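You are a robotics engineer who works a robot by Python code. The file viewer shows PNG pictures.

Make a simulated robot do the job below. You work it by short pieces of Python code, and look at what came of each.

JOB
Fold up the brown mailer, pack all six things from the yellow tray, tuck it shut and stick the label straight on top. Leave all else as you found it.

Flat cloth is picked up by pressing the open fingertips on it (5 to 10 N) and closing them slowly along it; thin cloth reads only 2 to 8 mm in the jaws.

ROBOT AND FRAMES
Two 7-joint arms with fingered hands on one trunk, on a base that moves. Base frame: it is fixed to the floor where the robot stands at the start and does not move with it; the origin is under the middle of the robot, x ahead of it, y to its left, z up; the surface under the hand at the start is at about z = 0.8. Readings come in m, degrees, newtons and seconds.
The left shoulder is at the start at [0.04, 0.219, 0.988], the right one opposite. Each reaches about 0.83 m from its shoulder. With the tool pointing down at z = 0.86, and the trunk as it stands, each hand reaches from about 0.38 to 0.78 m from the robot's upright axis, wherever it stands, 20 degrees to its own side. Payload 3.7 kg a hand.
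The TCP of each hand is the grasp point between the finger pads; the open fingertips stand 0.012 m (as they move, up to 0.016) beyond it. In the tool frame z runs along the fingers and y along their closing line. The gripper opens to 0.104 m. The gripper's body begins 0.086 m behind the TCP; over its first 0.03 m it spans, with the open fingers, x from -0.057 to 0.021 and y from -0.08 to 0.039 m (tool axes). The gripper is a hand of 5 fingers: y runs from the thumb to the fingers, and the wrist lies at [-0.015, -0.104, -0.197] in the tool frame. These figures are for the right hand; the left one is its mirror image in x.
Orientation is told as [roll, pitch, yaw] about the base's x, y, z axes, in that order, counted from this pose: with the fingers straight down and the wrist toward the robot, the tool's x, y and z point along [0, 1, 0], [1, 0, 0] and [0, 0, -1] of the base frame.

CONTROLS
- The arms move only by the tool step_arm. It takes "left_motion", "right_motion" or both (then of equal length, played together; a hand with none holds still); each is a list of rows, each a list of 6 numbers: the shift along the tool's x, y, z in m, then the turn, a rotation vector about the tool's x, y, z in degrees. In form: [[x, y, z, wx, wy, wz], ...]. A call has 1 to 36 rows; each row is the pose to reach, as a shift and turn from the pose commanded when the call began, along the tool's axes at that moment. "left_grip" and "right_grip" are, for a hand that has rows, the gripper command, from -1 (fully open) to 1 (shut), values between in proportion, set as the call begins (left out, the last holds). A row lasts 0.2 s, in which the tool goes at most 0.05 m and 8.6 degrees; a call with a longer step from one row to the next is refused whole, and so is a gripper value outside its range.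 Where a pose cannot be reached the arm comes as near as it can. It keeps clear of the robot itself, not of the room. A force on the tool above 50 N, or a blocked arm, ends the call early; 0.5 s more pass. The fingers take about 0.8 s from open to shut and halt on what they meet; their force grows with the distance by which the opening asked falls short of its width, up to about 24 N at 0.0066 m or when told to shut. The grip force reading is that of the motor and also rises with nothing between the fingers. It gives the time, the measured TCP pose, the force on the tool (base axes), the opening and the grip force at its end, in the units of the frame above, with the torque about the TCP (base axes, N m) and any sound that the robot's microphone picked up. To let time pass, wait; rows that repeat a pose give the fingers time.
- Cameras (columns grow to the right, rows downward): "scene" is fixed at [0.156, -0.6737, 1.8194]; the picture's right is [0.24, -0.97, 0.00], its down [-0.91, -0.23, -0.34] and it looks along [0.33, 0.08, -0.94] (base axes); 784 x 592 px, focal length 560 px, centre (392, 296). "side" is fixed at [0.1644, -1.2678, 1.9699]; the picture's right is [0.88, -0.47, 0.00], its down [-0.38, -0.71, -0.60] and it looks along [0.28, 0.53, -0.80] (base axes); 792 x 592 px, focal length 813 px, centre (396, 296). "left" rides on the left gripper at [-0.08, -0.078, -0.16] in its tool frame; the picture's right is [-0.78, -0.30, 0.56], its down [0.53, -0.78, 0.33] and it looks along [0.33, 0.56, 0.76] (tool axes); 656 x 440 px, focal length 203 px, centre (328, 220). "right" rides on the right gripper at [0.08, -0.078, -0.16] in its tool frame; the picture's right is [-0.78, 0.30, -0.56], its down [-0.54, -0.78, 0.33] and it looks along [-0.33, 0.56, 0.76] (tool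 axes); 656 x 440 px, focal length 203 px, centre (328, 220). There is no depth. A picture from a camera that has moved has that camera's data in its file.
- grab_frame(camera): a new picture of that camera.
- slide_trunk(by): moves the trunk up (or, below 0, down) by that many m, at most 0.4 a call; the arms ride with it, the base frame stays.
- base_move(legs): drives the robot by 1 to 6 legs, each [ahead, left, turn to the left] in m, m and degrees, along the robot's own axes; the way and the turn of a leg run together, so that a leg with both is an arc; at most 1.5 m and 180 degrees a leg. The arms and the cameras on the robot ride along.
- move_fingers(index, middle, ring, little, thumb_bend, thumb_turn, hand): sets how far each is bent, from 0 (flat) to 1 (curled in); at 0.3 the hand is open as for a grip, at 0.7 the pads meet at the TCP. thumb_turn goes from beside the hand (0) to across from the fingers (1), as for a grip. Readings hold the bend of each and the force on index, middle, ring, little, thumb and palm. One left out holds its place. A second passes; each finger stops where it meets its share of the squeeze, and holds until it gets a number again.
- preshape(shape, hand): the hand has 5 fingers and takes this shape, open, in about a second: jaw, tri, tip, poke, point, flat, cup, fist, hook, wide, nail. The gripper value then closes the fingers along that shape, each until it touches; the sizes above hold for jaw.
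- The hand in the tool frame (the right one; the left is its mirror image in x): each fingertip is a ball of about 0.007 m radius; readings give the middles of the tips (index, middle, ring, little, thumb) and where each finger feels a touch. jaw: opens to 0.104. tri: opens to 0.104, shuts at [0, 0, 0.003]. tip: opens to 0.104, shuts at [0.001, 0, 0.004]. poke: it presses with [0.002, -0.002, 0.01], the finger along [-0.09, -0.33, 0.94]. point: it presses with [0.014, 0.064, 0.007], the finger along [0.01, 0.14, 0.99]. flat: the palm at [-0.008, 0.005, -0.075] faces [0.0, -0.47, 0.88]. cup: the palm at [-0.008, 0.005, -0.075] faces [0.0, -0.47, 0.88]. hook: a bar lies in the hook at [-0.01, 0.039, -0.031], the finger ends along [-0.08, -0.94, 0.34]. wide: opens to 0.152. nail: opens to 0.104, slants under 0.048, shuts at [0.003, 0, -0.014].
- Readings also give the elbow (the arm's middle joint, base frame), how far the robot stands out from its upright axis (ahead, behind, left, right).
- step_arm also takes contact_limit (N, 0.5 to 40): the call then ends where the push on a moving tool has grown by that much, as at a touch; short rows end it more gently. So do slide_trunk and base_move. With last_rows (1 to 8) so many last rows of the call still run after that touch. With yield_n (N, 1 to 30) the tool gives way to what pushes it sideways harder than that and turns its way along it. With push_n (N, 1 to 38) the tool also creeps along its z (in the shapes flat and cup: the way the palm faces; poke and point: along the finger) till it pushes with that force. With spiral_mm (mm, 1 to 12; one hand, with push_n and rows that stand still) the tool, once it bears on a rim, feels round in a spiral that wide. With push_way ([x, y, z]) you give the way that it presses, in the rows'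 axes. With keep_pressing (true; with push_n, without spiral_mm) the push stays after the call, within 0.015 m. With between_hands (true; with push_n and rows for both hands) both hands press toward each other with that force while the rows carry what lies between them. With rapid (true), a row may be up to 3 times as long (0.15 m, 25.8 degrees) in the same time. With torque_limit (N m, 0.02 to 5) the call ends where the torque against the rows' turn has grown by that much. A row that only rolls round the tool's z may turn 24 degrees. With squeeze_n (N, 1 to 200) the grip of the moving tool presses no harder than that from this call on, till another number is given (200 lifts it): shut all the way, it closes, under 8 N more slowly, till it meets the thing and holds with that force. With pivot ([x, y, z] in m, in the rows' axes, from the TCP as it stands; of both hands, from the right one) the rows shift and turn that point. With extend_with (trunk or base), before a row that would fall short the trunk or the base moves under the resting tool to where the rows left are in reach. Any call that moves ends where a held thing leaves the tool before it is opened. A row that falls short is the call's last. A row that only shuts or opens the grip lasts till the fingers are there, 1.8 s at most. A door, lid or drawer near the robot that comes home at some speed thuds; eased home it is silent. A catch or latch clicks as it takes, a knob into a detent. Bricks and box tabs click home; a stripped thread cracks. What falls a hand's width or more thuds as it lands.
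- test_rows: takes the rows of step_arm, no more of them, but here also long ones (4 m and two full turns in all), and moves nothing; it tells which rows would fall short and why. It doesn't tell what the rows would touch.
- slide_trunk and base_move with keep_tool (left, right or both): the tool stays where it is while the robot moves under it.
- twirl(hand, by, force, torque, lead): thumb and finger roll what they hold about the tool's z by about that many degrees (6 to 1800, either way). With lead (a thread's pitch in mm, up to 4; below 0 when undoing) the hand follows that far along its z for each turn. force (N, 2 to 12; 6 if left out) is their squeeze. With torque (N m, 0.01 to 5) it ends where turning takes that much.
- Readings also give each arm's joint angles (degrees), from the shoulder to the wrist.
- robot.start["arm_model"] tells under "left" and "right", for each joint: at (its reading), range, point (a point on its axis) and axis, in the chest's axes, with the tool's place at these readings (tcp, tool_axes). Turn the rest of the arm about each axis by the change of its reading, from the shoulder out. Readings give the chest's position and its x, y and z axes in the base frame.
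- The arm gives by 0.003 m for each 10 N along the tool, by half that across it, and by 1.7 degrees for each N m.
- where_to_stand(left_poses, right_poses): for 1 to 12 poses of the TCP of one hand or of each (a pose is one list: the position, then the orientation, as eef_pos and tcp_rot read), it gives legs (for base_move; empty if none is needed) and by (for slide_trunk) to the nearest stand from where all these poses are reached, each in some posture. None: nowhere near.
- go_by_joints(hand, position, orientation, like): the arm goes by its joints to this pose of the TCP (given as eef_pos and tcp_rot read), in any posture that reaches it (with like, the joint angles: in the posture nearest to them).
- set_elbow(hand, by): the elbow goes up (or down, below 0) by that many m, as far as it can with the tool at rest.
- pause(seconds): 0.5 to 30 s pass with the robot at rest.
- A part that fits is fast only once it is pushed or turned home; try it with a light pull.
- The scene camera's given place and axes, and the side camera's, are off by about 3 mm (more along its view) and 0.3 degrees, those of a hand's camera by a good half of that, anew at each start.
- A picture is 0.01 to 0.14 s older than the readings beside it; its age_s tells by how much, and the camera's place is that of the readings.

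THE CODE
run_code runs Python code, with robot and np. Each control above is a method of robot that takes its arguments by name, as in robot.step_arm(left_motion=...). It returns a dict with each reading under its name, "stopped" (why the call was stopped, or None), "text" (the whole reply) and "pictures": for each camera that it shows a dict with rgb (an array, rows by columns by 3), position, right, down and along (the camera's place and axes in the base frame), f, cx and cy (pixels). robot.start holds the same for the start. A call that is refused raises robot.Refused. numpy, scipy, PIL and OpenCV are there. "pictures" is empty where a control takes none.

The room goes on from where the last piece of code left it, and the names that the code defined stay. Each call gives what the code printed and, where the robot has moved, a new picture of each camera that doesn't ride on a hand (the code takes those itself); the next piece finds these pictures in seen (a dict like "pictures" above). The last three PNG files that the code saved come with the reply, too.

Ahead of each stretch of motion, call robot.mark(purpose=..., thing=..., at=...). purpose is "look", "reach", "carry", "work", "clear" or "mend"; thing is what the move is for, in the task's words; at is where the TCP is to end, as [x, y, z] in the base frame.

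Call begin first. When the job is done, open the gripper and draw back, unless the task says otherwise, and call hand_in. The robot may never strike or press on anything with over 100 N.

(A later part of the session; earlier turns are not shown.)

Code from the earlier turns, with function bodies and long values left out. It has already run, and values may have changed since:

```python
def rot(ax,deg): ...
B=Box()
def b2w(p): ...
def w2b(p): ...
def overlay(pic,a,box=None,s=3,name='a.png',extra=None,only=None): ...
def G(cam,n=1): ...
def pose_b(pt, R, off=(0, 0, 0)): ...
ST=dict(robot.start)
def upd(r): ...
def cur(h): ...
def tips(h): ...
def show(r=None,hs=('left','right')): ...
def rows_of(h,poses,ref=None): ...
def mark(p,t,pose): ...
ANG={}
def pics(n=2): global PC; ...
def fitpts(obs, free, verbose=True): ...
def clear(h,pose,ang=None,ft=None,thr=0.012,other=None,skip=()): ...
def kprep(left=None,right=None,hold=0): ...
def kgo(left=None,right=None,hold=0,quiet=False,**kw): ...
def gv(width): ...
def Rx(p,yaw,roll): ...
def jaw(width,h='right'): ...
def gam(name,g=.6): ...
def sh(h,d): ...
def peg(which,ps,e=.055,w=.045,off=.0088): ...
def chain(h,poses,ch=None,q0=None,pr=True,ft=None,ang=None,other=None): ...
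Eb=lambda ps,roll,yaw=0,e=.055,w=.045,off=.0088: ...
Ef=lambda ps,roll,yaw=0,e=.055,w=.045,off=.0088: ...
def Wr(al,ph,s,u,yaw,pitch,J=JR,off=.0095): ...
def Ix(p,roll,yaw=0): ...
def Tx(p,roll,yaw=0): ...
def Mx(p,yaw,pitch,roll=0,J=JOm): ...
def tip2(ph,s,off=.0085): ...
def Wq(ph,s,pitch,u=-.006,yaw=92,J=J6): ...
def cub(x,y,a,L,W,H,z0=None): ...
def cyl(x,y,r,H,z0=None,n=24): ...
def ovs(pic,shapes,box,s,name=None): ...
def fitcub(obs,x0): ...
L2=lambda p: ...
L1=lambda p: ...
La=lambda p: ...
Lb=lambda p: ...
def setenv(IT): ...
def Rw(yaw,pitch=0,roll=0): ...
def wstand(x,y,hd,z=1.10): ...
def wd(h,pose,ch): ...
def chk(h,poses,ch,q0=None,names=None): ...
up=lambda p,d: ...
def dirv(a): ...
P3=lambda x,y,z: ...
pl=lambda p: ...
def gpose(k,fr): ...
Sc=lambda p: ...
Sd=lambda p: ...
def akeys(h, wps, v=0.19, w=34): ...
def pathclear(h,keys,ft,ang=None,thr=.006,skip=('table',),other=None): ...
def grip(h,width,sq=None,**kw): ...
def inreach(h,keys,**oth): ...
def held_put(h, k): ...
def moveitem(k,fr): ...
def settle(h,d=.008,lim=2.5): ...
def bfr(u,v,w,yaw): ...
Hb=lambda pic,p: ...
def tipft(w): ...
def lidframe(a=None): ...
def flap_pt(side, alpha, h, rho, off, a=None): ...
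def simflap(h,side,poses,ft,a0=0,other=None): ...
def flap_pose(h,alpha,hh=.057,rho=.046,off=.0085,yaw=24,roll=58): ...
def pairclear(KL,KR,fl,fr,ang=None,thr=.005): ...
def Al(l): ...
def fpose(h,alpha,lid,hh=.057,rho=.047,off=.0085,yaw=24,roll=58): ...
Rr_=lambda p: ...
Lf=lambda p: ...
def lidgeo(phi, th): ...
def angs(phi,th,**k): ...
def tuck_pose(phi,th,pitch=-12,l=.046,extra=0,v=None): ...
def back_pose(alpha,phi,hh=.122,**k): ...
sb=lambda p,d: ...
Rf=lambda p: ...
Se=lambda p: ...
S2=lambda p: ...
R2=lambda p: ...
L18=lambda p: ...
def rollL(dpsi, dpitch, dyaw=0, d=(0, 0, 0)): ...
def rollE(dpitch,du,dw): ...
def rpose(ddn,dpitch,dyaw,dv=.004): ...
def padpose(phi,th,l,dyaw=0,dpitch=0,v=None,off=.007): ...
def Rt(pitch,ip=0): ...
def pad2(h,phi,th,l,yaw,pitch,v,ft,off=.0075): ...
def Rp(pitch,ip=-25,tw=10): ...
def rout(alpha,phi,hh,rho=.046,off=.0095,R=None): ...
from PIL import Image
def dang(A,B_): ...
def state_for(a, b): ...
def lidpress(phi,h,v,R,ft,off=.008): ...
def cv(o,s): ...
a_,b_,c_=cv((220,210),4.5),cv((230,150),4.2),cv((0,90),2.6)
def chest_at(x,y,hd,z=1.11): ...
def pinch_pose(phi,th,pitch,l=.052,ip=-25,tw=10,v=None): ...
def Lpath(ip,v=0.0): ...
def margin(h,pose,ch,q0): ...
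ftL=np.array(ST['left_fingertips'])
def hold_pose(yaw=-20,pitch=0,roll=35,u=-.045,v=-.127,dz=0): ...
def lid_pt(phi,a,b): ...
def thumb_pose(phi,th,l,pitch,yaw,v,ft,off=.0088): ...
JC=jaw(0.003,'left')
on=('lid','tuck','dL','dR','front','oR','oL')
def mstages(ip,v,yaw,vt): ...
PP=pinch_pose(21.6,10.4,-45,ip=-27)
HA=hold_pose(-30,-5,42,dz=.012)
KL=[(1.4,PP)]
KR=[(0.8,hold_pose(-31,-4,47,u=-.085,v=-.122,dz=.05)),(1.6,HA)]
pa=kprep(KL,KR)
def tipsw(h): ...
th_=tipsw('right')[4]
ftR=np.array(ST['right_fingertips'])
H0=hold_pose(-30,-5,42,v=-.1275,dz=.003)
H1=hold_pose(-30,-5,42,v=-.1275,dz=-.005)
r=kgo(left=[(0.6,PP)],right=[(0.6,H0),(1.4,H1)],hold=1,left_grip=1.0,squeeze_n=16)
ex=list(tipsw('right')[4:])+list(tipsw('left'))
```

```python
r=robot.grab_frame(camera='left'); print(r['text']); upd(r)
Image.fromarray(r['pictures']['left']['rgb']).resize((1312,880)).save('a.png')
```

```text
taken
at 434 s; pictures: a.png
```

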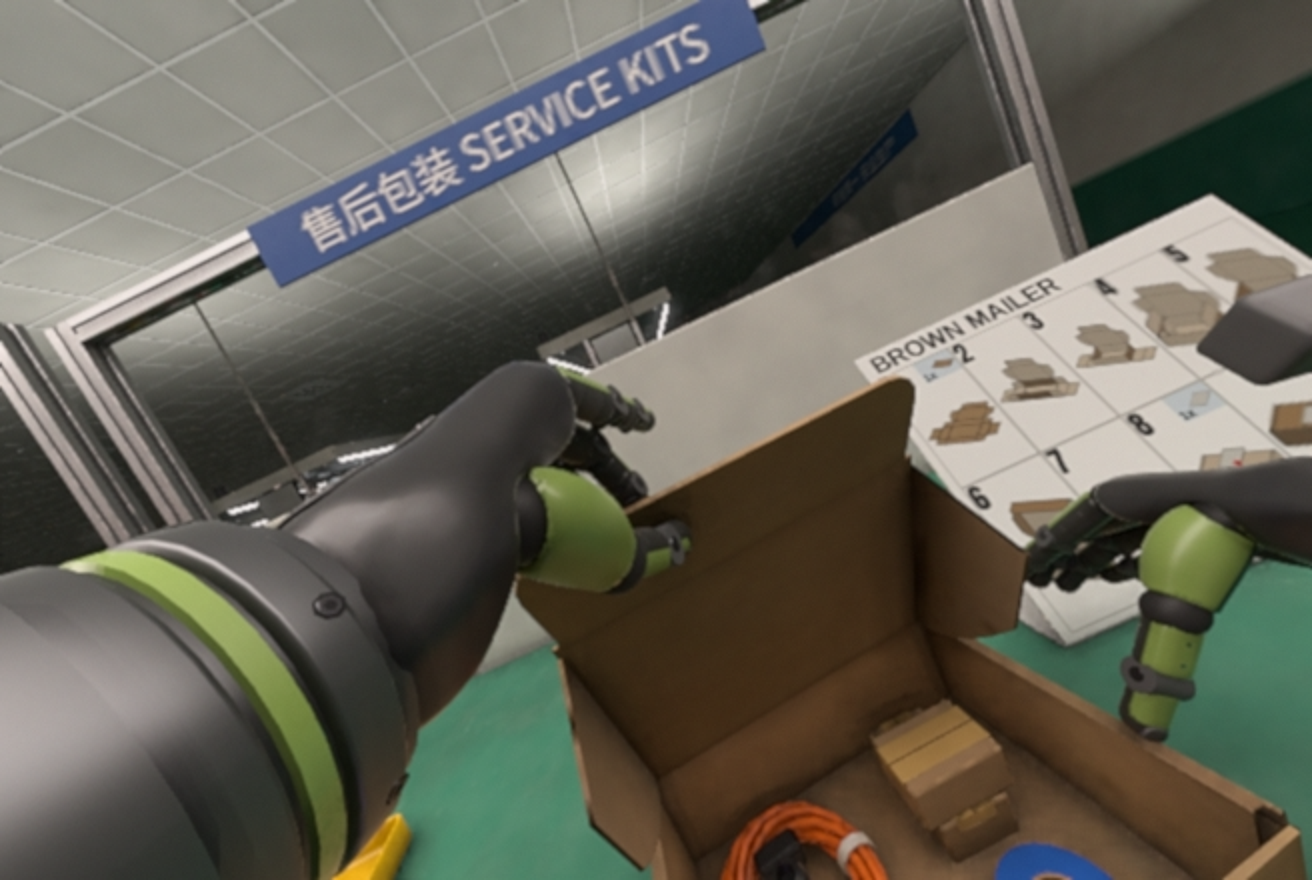

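```python
r=grip('left',0.0,16); print(r['text']); print(np.round(tips('left'),4))
p=G('left'); overlay(p,ANG,(230,130,600,440),2.6,'b.png',only=on+('iR',),extra=list(tipsw('left')))
```

```text
stopped: None | t 434.8 | [('left_mean force', [0.37, 0.16, 0.38]), ('right_mean force', [-0.84, -1.44, 3.08])]
   ["left joints allow a turn about the tool's z of: [120.0, -60.0]"]
left tcp_b [-0.006   0.0363  0.2726] rpy_b [-17.  -48.9 -13.6] F_b [ 1.1  0.2 -1. ] w 0.0263 ff [0.0, 7.4, 0.1, 0.1, 7.6, 0.0] q [  94.   -0.  -93.  104.    7. -106.  106.]
time_s: 434.8
left_eef_pos: [0.4474, -0.4447, 1.0751]
left_tcp_rot: [-17.0, -48.9, 5.6]
left_ft_force: [1.0, 0.6, -1.0]
left_mean force: [0.37, 0.16, 0.38]
left_ft_torque: [0.01, 0.0, -0.04]
left_width: 0.0263
left_gripper_force: 15.8
left_shape: jaw
left_bend: [0.39, 0.7, 0.57, 0.46, 0.72, 1.0]
left_finger forces: [0.0, 7.4, 0.1, 0.1, 7.6, 0.0]
left_fingertips: [[-0.0062, 0.0436, 0.007], [0.0122, 0.006, 0.0055], [0.0281, 0.0242, 0.0005], [0.0424, 0.039, -0.0109], [-0.001, -0.003, 0.0015]]
left_touch: [-, [0.0105, 0.0021, 0.0036], -, -, [0.0014, 0.0017, 0.0021]]
left_joint angles: [94.1, -0.5, -92.7, 104.0, 7.1, -106.2, 105.9]
left_elbow: [0.336, -0.1159, 1.1357]
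right_eef_pos: [0.5224, -0.6308, 0.888]
right_tcp_rot: [41.8, -3.6, -14.2]
right_ft_force: [-0.7, -1.4, 2.7]
right_mean force: [-0.84, -1.44, 3.08]
right_ft_torque: [0.03, 0.17, 0.07]
right_width: 0.1028
right_gripper_force: 0.1
right_shape: jaw
right_bend: [0.31, 0.3, 0.3, 0.3, 0.34, 0.85]
right_finger forces: [0.0, 0.1, 0.0, 0.0, 2.9, 0.0]
right_fingertips: [[0.0058, 0.0574, 0.0024], [-0.0112, 0.0594, 0.0039], [-0.0276, 0.0591, 0.0001], [-0.0434, 0.0569, -0.0189], [-0.0001, -0.0583, 0.0009]]
right_touch: [-, -, -, -, [-0.0036, -0.0646, 0.0051]]
right_joint angles: [100.3, 52.6, -126.7, 73.4, -15.6, 19.9, 163.7]
right_elbow: [0.1084, -0.7418, 1.1416]
left joints allow a turn about the tool's z of: [120.0, -60.0]
trunk travel left (down, up): [-0.353, 0.118]
robot x, y, heading: [-0.053, -0.2451, -10.4]
stands out: [0.705, 0.372, 0.271, 0.537]
chest position: [-0.0473, -0.2476, 1.115]
chest axes: [[0.9838, -0.1794, -0.0023], [0.1794, 0.9838, 0.0021], [0.0018, -0.0025, 1.0]]
[[ 0.0236  0.021   0.3022]
 [ 0.0067  0.0436  0.2713]
 [ 0.0221  0.057   0.2851]
 [ 0.0307  0.0724  0.3007]
 [-0.0074  0.0352  0.2696]]
at 435 s; pictures: scene, side, b.png
```

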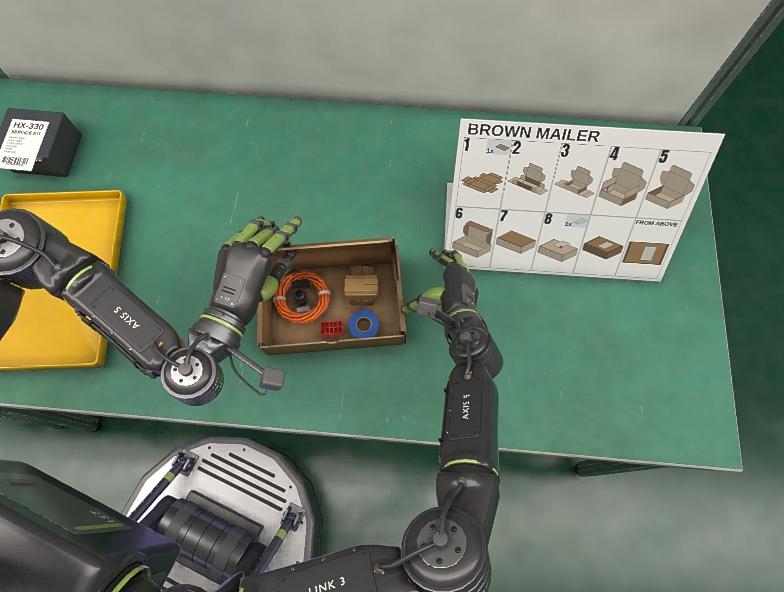

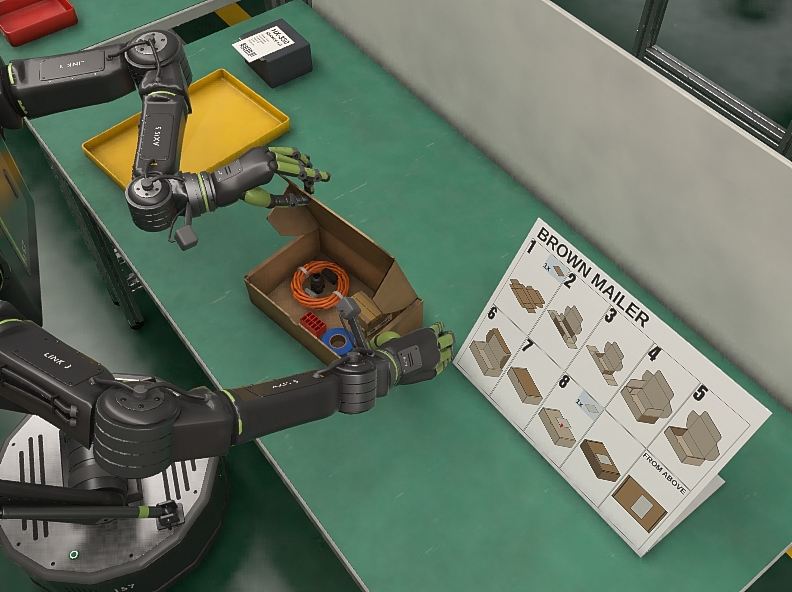

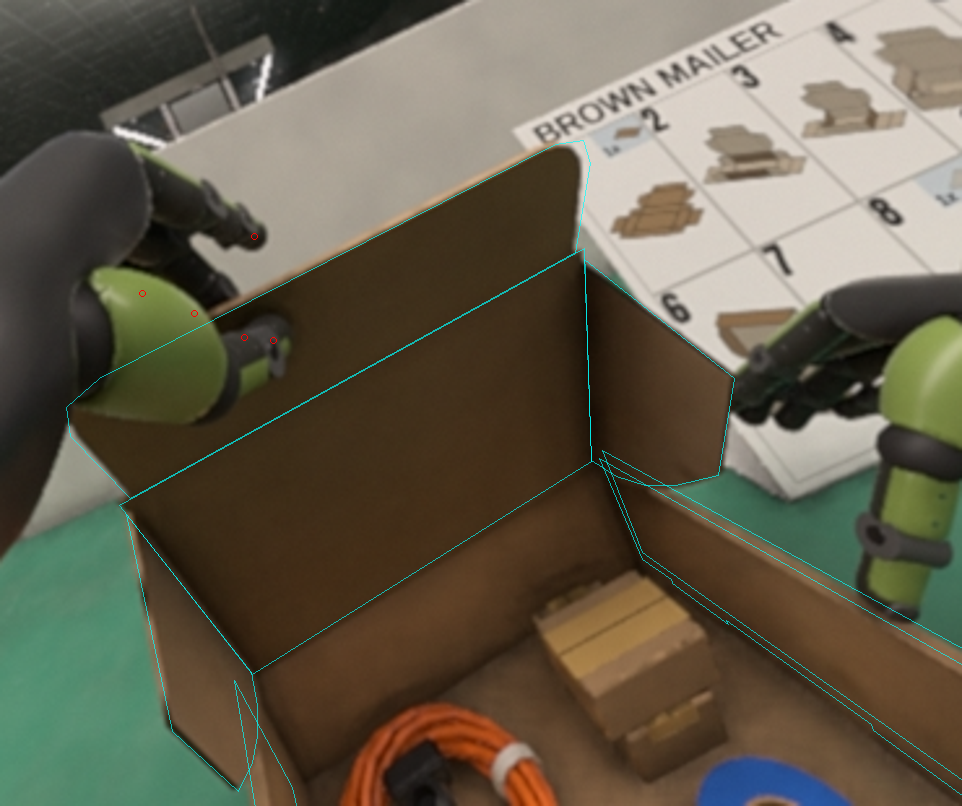

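```python
p,R=cur('right'); print(np.round(w2b(p+R@np.array([-0.0036,-0.0646,0.0051])),4),np.round(tips('right')[4],4)); show()
pics()
ex=[p+R@np.array([-0.0036,-0.0646,0.0051]),tipsw('right')[4]]
overlay(PC['right'],ANG,(250,270,370,400),7,'c.png',only=on+('iR',),extra=ex)
overlay(PC['scene'],ANG,(380,280,440,350),13,'a.png',only=on+('iR',),extra=ex)
overlay(PC['left'],ANG,(520,310,620,410),8,'b.png',only=on+('iR',),extra=ex)
```

```text
[-0.0495 -0.1282  0.0753] [-0.0446 -0.1316  0.0811]
left tcp_b [-0.006   0.0363  0.2726] rpy_b [-17.  -48.9 -13.6] F_b [ 1.1  0.2 -1. ] w 0.0263 ff [0.0, 7.4, 0.1, 0.1, 7.6, 0.0] q [  94.   -0.  -93.  104.    7. -106.  106.]
right tcp_b [ 0.0036 -0.1641  0.0855] rpy_b [ 41.8  -3.6 -33.4] F_b [-1.1 -1.1  2.7] w 0.1028 ff [0.0, 0.1, 0.0, 0.0, 2.9, 0.0] q [ 100.   53. -127.   73.  -16.   20.  164.]
at 435 s; pictures: c.png, a.png, b.png
```

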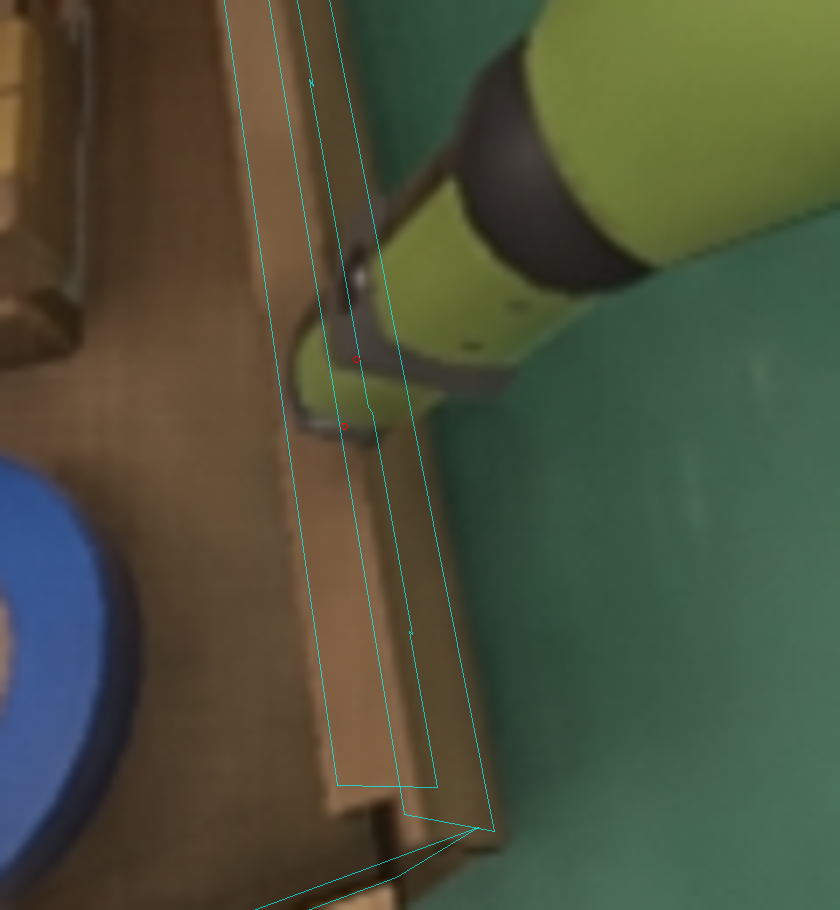

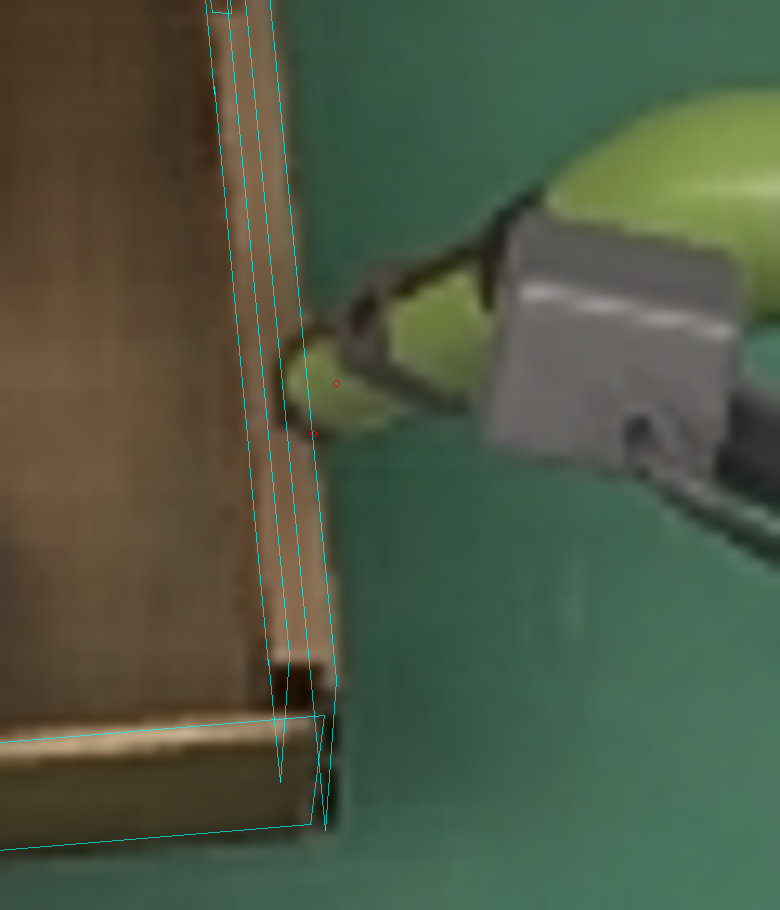

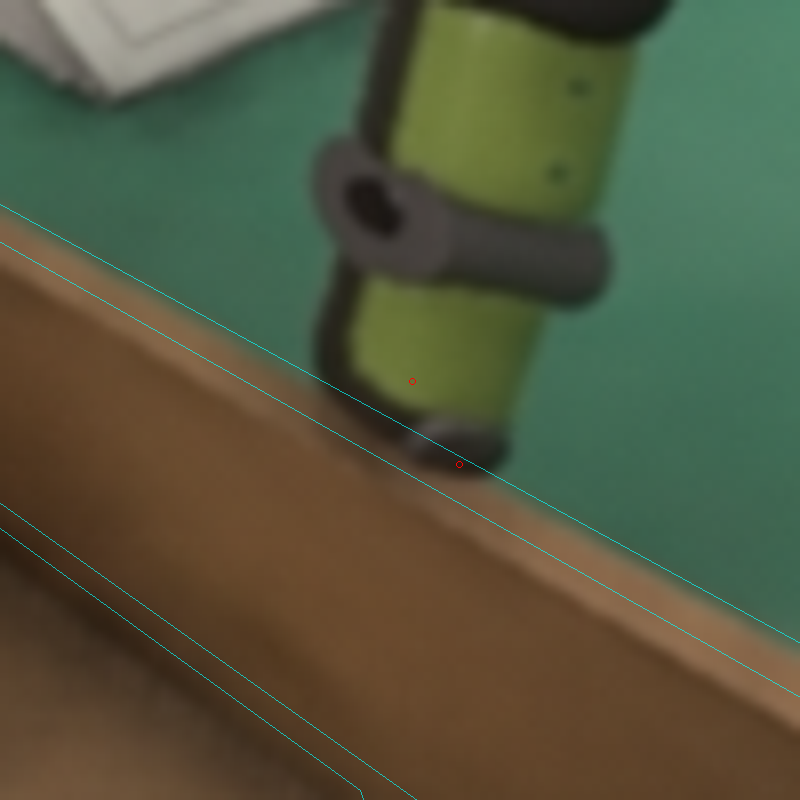

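```python
mark('work','tuck flap of the mailer',cur('left'))
r=kgo(left=[(0.6,cur('left'))],right=[(0.6,sh('right',(0,.004,-.003)))],hold=1,left_grip=1.0,squeeze_n=200)
def fing(h): print(h,'bend',ST[h+'_bend'],'touch',[None if not isinstance(t,(list,tuple)) else np.round(w2b(cur(h)[0]+cur(h)[1]@np.array(t)),4).tolist() for t in ST[h+'_touch']],'\n  tips',np.round(tips(h),4).tolist())
fing('left'); fing('right')
```

```text
stopped: None | t 436.1 | []
   ["left joints allow a turn about the tool's z of: [120.0, -60.0]", "right joints allow a turn about the tool's z of: [10.0, -60.0]"]
left tcp_b [-0.0052  0.0372  0.2747] rpy_b [-16.8 -48.7 -14.1] F_b [ 0.9  2.1 -0.1] w 0.0243 ff [0.1, 14.7, 0.0, 0.0, 14.4, 0.0] q [  94.   -0.  -92.  104.    8. -106.  106.]
right tcp_b [ 0.0034 -0.1619  0.0857] rpy_b [ 41.8  -3.4 -33.5] F_b [-0.4 -3.9  7.5] w 0.1028 ff [0.1, 0.0, 0.0, 0.0, 8.9, 0.1] q [ 100.   52. -127.   74.  -16.   20.  164.]
left bend [0.45, 0.69, 0.57, 0.46, 0.74, 1.0] touch [None, [0.0033, 0.0435, 0.2726], None, None, [-0.0021, 0.0363, 0.2758]] 
  tips [[0.0198, 0.0236, 0.2986], [0.0075, 0.0435, 0.2745], [0.023, 0.0577, 0.2872], [0.0317, 0.073, 0.3028], [-0.0056, 0.0364, 0.2738]]
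right bend [0.31, 0.3, 0.3, 0.3, 0.33, 0.87] touch [None, None, None, None, [-0.0476, -0.1262, 0.0744]] 
  tips [[0.0544, -0.1885, 0.0912], [0.0502, -0.1998, 0.0789], [0.0422, -0.2122, 0.0708], [0.0267, -0.2312, 0.0743], [-0.0428, -0.1304, 0.0823]]
at 436 s; pictures: scene, side
```

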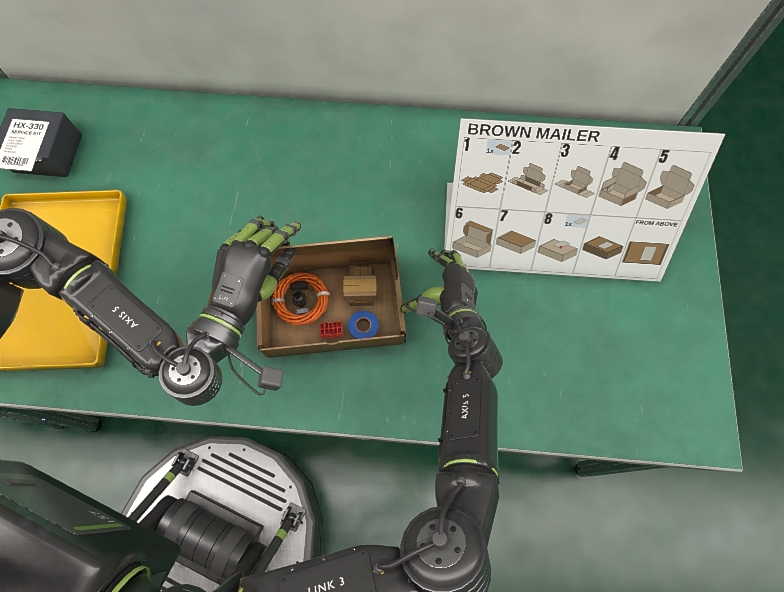

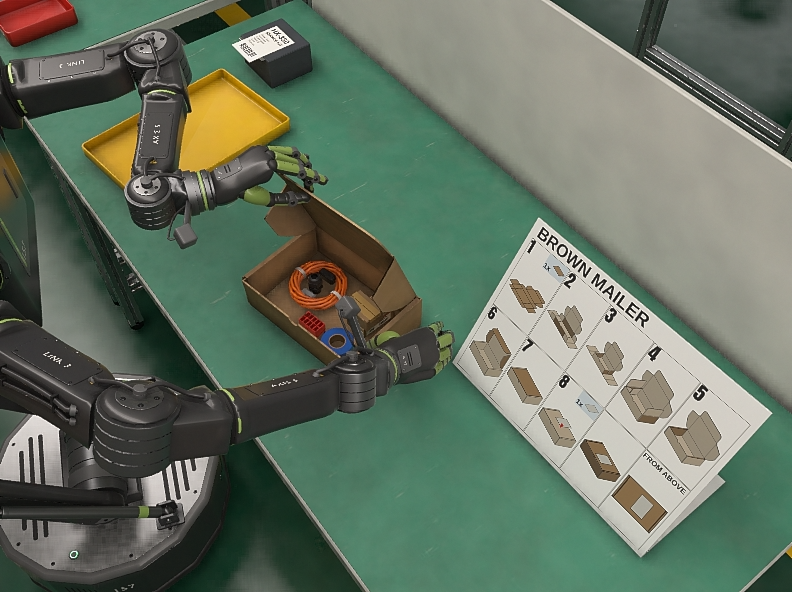

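```python
pics()
on=('lid','tuck','dL','dR','front','oR','oL')
overlay(PC['scene'],ANG,(220,210,440,380),4.5,'a.png',only=on)
overlay(PC['side'],ANG,(230,150,450,380),4.2,'b.png',only=on)
overlay(PC['left'],ANG,(230,130,600,440),2.6,'c.png',only=on)
```

```text
at 436 s; pictures: a.png, b.png, c.png
```

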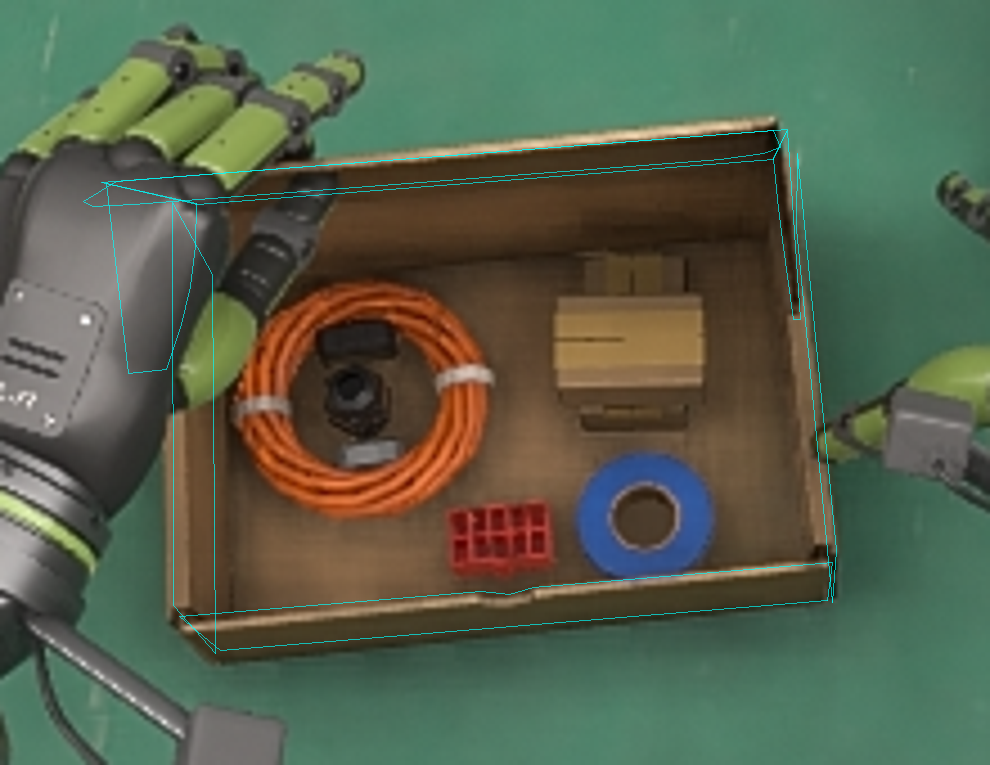

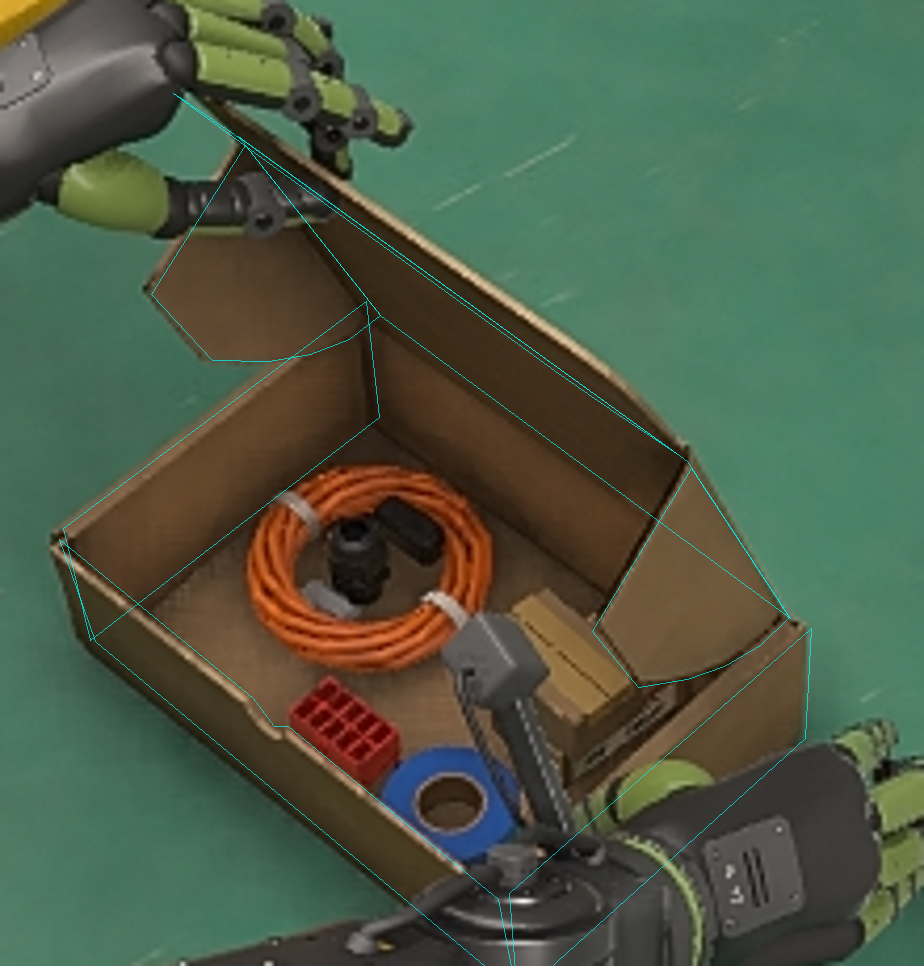

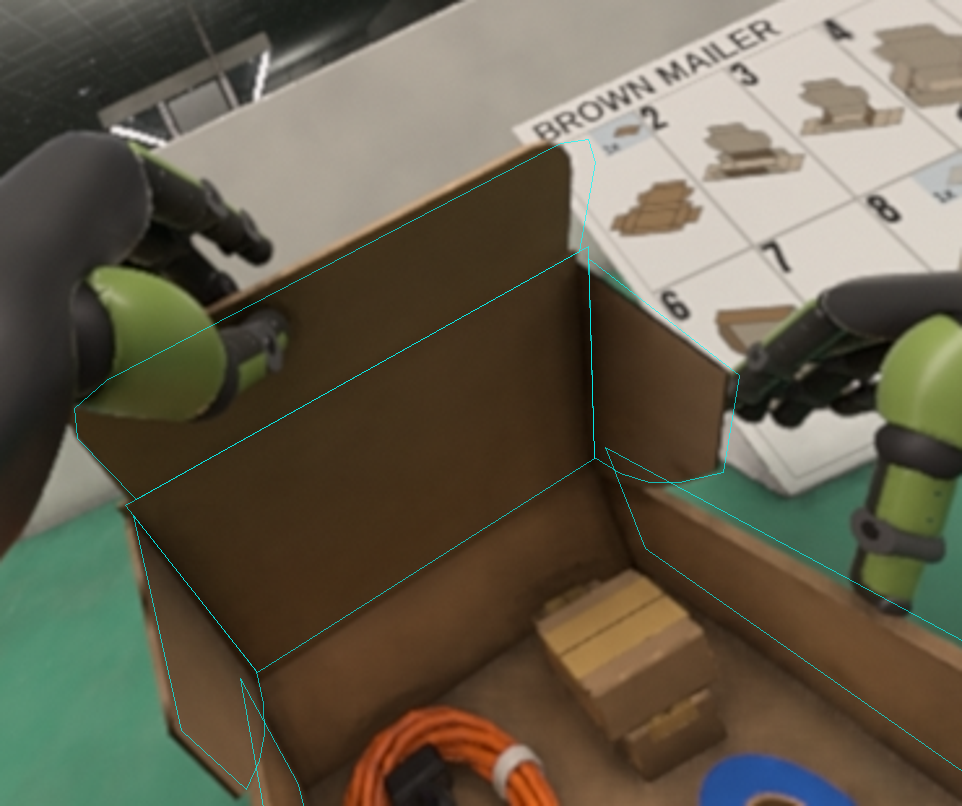

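```python
mark('mend','tuck flap of the mailer',cur('left'))
r=upd(robot.move_fingers(index=0.8,middle=0.45,thumb_bend=0.76,hand='left')); show(r); fing('left'); fing('right'); print(ST['left_fingertips'],ST['left_gripper_force'])
pics()
overlay(PC['scene'],ANG,(220,210,440,380),4.5,'a.png',only=on)
overlay(PC['side'],ANG,(230,150,450,380),4.2,'b.png',only=on)
overlay(PC['left'],ANG,(230,130,600,440),2.6,'c.png',only=on)
```

```text
stopped: None | t 437.4 | [('left_mean force', [0.08, 0.48, 0.32]), ('right_mean force', [0.59, -3.64, 7.36])]
left tcp_b [-0.0076  0.0359  0.2755] rpy_b [-17.1 -48.6 -13.7] F_b [-0.7 -0.6  1.1] w 0.0024 ff [6.0, 0.2, 0.1, 0.0, 5.8, 0.1] q [  94.   -0.  -92.  104.    8. -106.  106.]
right tcp_b [ 0.0033 -0.1621  0.0853] rpy_b [ 41.9  -3.4 -33.4] F_b [-0.8 -4.5  7.7] w 0.1028 ff [0.1, 0.0, 0.1, 0.0, 8.1, 0.0] q [ 101.   52. -127.   74.  -16.   20.  164.]
left bend [0.59, 0.48, 0.57, 0.46, 0.76, 1.0] touch [[-0.0009, 0.0238, 0.286], None, None, None, [-0.0023, 0.0352, 0.2836]] 
  tips [[0.0049, 0.0236, 0.2865], [0.024, 0.037, 0.2956], [0.0207, 0.0565, 0.2879], [0.029, 0.0723, 0.3032], [-0.0067, 0.0338, 0.28]]
right bend [0.31, 0.3, 0.3, 0.3, 0.33, 0.86] touch [None, None, None, None, [-0.0478, -0.1258, 0.0749]] 
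  tips [[0.0543, -0.1886, 0.0908], [0.0501, -0.1998, 0.0785], [0.0422, -0.2122, 0.0703], [0.0267, -0.2313, 0.0738], [-0.0431, -0.1306, 0.0819]]
[[-0.0074, 0.0182, 0.0065], [0.011, 0.0352, 0.0066], [0.0281, 0.0242, 0.0005], [0.0426, 0.0386, -0.0112], [-0.0023, 0.0043, -0.0013]] 6.0
at 437 s; pictures: scene, side, a.png, b.png, c.png
```

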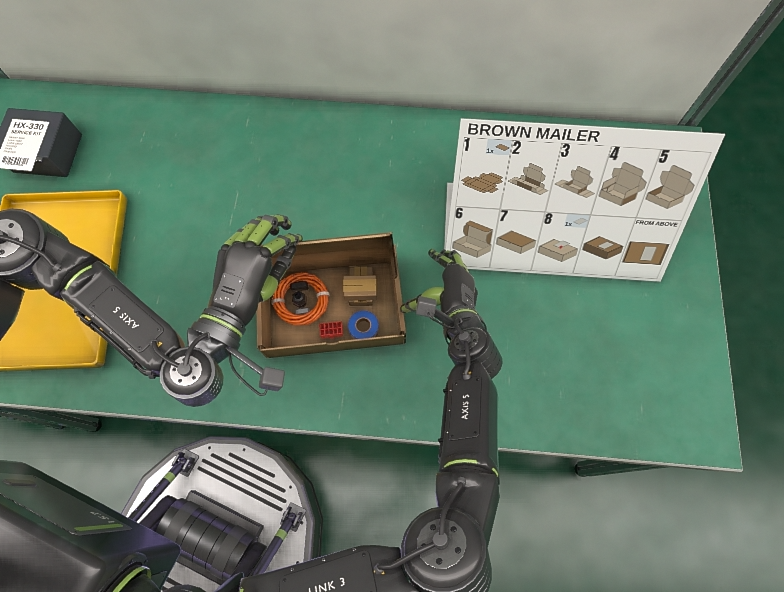

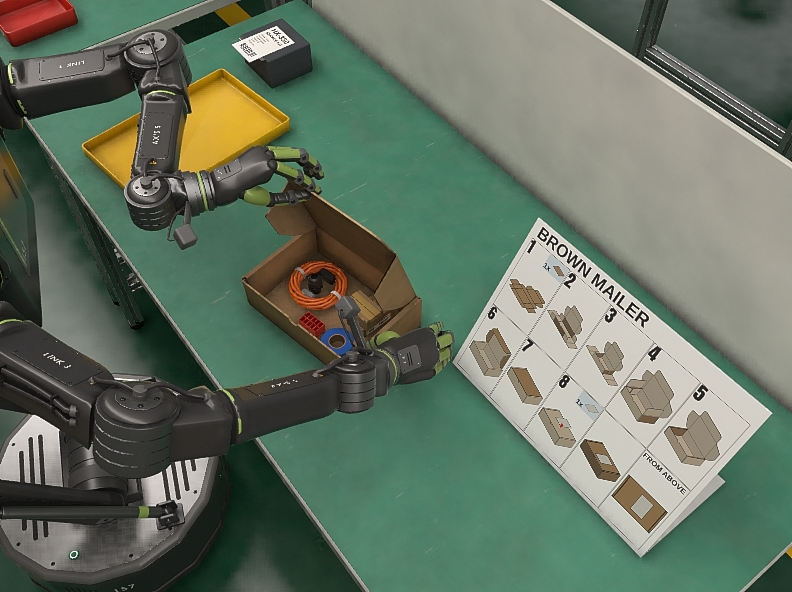

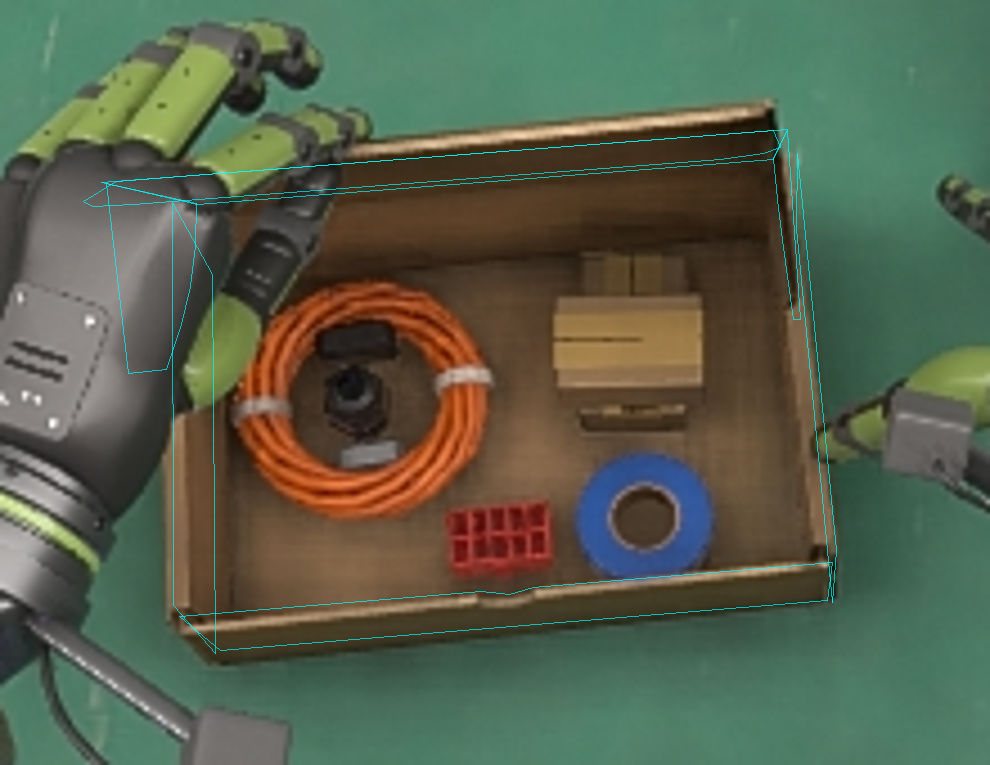

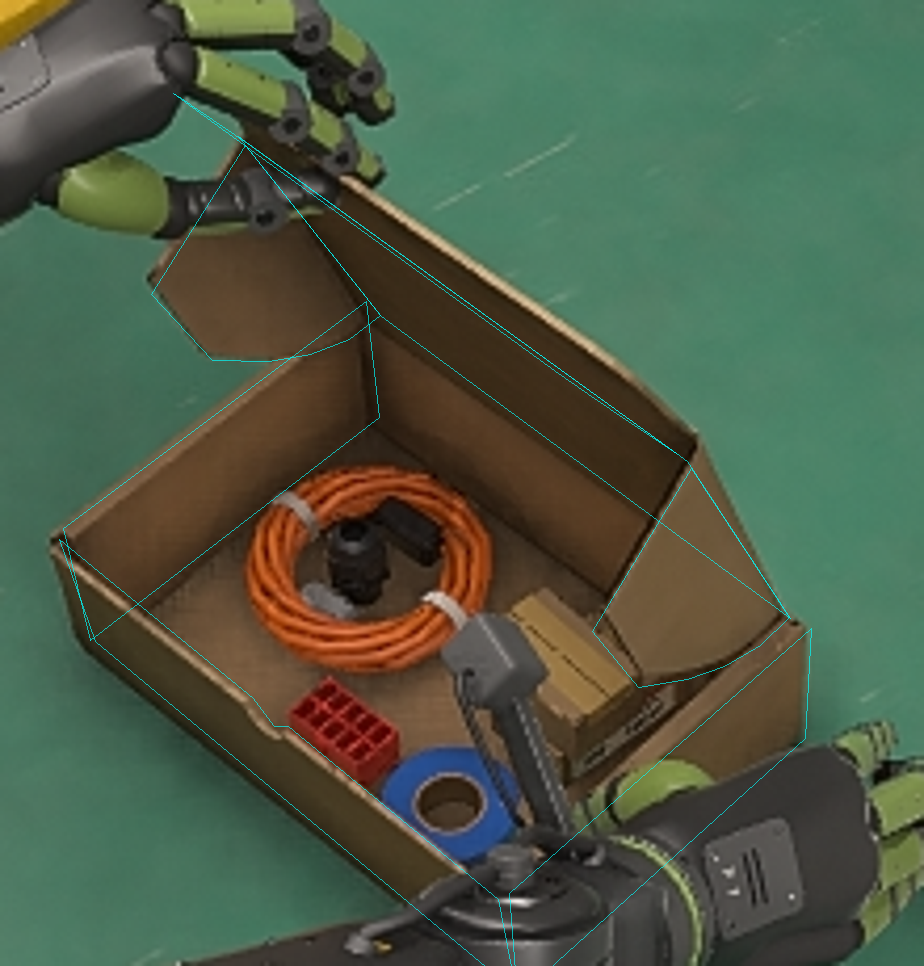

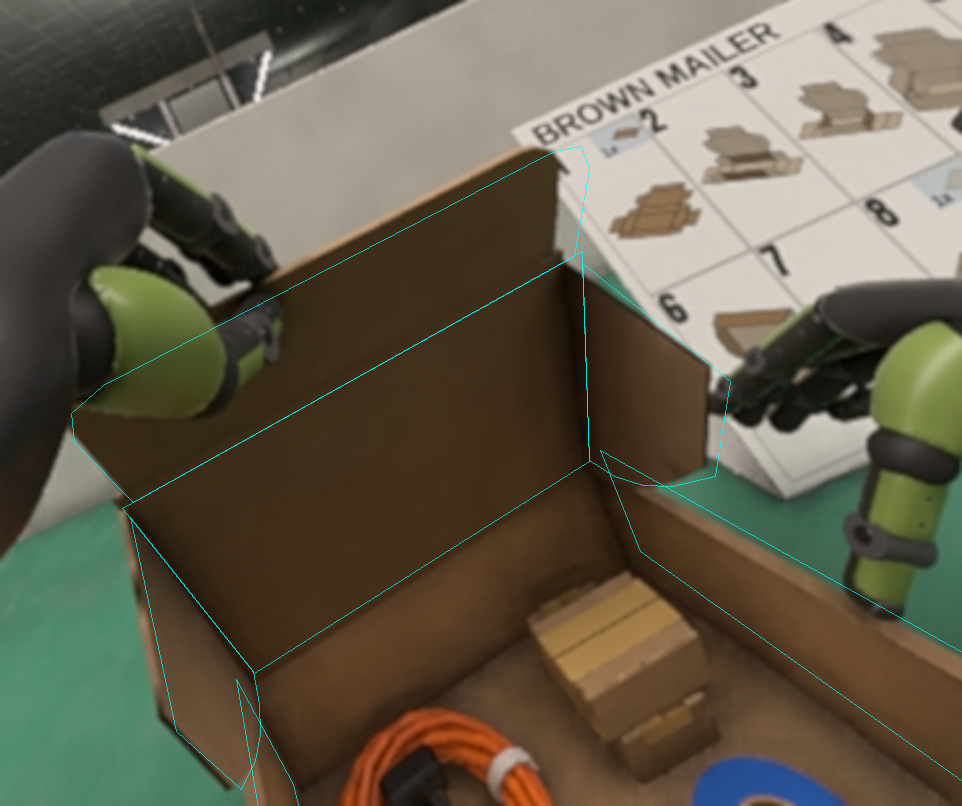

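```python
S,D,Lc=PC['scene'],PC['side'],PC['left']; l_=cv((230,130),2.6)
obs=[(S,'front',5,a_(176,632)),(S,'front',1,a_(828,566)),(S,'front',3,a_(506,602)),(S,'front',6,a_(212,662)),(S,'lid',1,a_(774,101)),
(D,'front',5,b_(56,553)),(D,'oR',2,b_(807,628)),(D,'lid',1,b_(700,442)),(D,'dR',5,b_(606,613)),(D,'dL',5,b_(150,277)),(D,'front',3,b_(272,738)),
(Lc,'lid',1,l_(561,252)),(Lc,'dR',5,l_(709,366)),(Lc,'dR',4,l_(705,465)),(Lc,'lid',2,l_(120,497)),(Lc,'dL',5,l_(160,718)),(Lc,'tuck',3,l_(515,151))]
fitpts(obs,['x','y','ang','lid','tuck','dL','dR']); print(B.O,B.ang)
show(); fing('left'); fing('right')
def phith(P,l):
    Hh=lid_pt(0,0,0); d=np.array([P[0],P[2]])-Hh; r=np.linalg.norm(d); c=np.clip((r*r-.1645**2-l*l)/(2*.1645*l),-1,1); th=np.arccos(c)
    return np.degrees(np.arctan2(-d[0],d[1])-np.arctan2(l*np.sin(th),.1645+l*np.cos(th))),np.degrees(th),r
tl=np.array(ST['left_fingertips']); OFFP=(tl[0]+tl[4])/2; P0=w2b(cur('left')[0]+cur('left')[1]@OFFP); C,t,n=lidgeo(ANG['lid'],ANG['tuck'])
print(OFFP,P0,'l',(P0[[0,2]]-C)@t,'n',(P0[[0,2]]-C)@n)
```

```text
{'x': 231.2, 'y': -237.8, 'ang': 20.2, 'lid': 18.4, 'tuck': 8.0, 'dL': 86.0, 'dR': 88.5} [ 0.6 -1.   0.6 -0.8  0.6 -0.4  1.6 -0.2  0.8  0.5 -1.2 -2.  -0.6 -1.2
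 -0.4 -1.  -0.7 -0.4 -0.5  0.2 -0.5 -2.1  0.2 -1.9  0.2 -0.8 -0.1  0.
 -2.3  0.8  0.  -0.2  1.3 -3.3]
[ 0.46234593 -0.47566876  0.8025    ] 20.214117671674575
left tcp_b [-0.0049  0.0339  0.2755] rpy_b [-17.1 -48.6 -14.7] F_b [-0.7 -0.6  1.1] w 0.0024 ff [6.0, 0.2, 0.1, 0.0, 5.8, 0.1] q [  94.   -0.  -92.  104.    8. -106.  106.]
right tcp_b [ 0.0024 -0.1643  0.0853] rpy_b [ 41.9  -3.4 -34.4] F_b [-0.9 -4.5  7.7] w 0.1028 ff [0.1, 0.0, 0.1, 0.0, 8.1, 0.0] q [ 101.   52. -127.   74.  -16.   20.  164.]
left bend [0.59, 0.48, 0.57, 0.46, 0.76, 1.0] touch [[0.0016, 0.0216, 0.286], None, None, None, [0.0003, 0.033, 0.2836]] 
  tips [[0.0073, 0.0213, 0.2865], [0.0267, 0.0344, 0.2956], [0.0237, 0.054, 0.2879], [0.0322, 0.0696, 0.3032], [-0.0041, 0.0318, 0.28]]
right bend [0.31, 0.3, 0.3, 0.3, 0.33, 0.86] touch [None, None, None, None, [-0.048, -0.1272, 0.0749]] 
  tips [[0.053, -0.1917, 0.0908], [0.0486, -0.2029, 0.0785], [0.0404, -0.2151, 0.0703], [0.0246, -0.234, 0.0738], [-0.0433, -0.132, 0.0819]]
[-0.00485  0.01125  0.0026 ] [0.00164296 0.02655033 0.28323844] l 0.05978934043862744 n -0.004227389372834323
at 437 s; pictures: none, as the robot has not moved
```

```python
Rcur=rot('z',-B.ang)@cur('left')[1]; tl=np.array(ST['left_fingertips'])
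def fold_pose(phi,th,pitch,l=.060,v=P0[1]):
    C,t,n=lidgeo(phi,th); x=C+l*t; return pose_b([x[0],v,x[1]],rot('y',pitch+45)@Rcur,OFFP)
print(phith(P0,.06))
FK=[(0.8,(17,24,-61)),(1.5,(15,42,-73)),(2.2,(14,58,-79)),(3.0,(14,77,-82)),(3.8,(14,93,-83))]
KL=[(t,fold_pose(*a)) for t,a in FK]
for t,a in FK: print(a,np.round(w2b(fold_pose(*a)[0]),3),clear('left',fold_pose(*a),angs(a[0],a[1]),tl,thr=.01,other=(cur('right'),None)))
pa=kprep(KL); r=robot.test_rows(left_motion=rows_of('left',pa['left'])); print(r['text'])
```

```text
(np.float64(18.30905686818121), np.float64(12.437704975221877), np.float64(0.2234658074469291))
(17, 24, -61) [-0.008  0.034  0.269] tuck:{'thumbtip': -3, 'indextip': -2, 'index': 1}
(15, 42, -73) [-0.011  0.034  0.257] tuck:{'thumbtip': -3, 'indextip': -2, 'index': 2}
(14, 58, -79) [-0.014  0.034  0.244] tuck:{'thumbtip': -3, 'indextip': -2, 'index': 3}
(14, 77, -82) [-0.016  0.034  0.224] tuck:{'thumbtip': -3, 'indextip': -3, 'thumb': 4}
(14, 93, -83) [-0.014  0.034  0.207] tuck:{'thumbtip': -4, 'indextip': -4, 'thumb': 2}
every row is in reach
left fingertips at the last pose, as now bent (base frame): [[0.447, -0.458, 1.024], [0.451, -0.443, 1.044], [0.446, -0.424, 1.036], [0.439, -0.41, 1.054], [0.438, -0.45, 1.012]]
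at 437 s; pictures: scene, side
```

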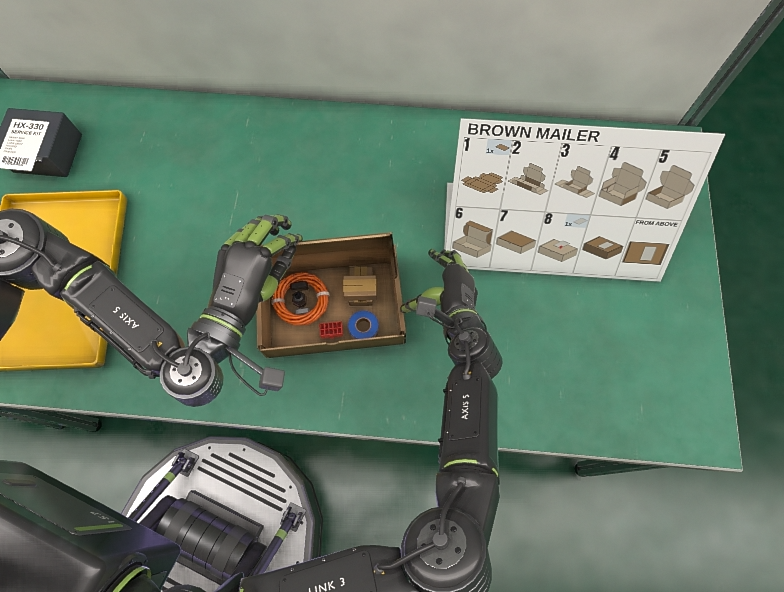

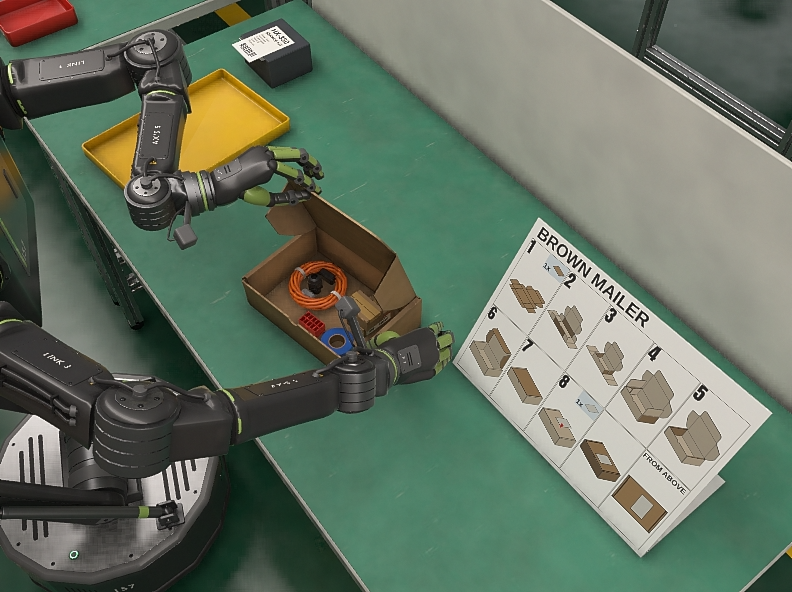

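```python
mark('work','tuck flap of the mailer',KL[2][1])
r=kgo(left=KL[:3],right=[(0.6,sh('right',(0,-.0012,0)))]); fing('left'); fing('right')
pics()
A=angs(14,55)
overlay(PC['scene'],A,(220,210,440,380),4.5,'a.png',only=on)
overlay(PC['side'],A,(230,150,450,380),4.2,'b.png',only=on)
overlay(PC['right'],A,(0,0,400,400),2.4,'c.png',only=on)
```

```text
stopped: None | t 440.1 | []
   ["left joints allow a turn about the tool's z of: [130.0, -50.0]", "right joints allow a turn about the tool's z of: [10.0, -60.0]"]
left tcp_b [-0.0155  0.0335  0.2456] rpy_b [ 27.3 -78.7 -56.3] F_b [-5.2 -2.   7.6] w 0.0033 ff [9.9, 0.1, 0.0, 0.0, 3.5, 0.0] q [  82.   -3. -108.   99.  -35. -108.   93.]
right tcp_b [ 0.0024 -0.1643  0.0853] rpy_b [ 41.9  -3.3 -34.5] F_b [-0.7 -2.5  8. ] w 0.1028 ff [0.0, 0.1, 0.0, 0.1, 7.7, 0.0] q [ 100.   52. -127.   73.  -15.   20.  164.]
left bend [0.58, 0.45, 0.57, 0.46, 0.77, 1.0] touch [[-0.0253, 0.0262, 0.2646], None, None, None, [-0.0134, 0.0325, 0.2543]] 
  tips [[-0.0114, 0.0203, 0.2615], [-0.0005, 0.0351, 0.2827], [0.0013, 0.0537, 0.2718], [-0.0001, 0.0694, 0.2892], [-0.0161, 0.0321, 0.2496]]
right bend [0.31, 0.3, 0.3, 0.3, 0.34, 0.86] touch [None, None, None, None, [-0.0477, -0.1274, 0.0746]] 
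  tips [[0.0529, -0.1918, 0.0907], [0.0485, -0.203, 0.0784], [0.0403, -0.2152, 0.0702], [0.0245, -0.234, 0.0737], [-0.0433, -0.1319, 0.082]]
at 440 s; pictures: scene, side, a.png, b.png, c.png
```

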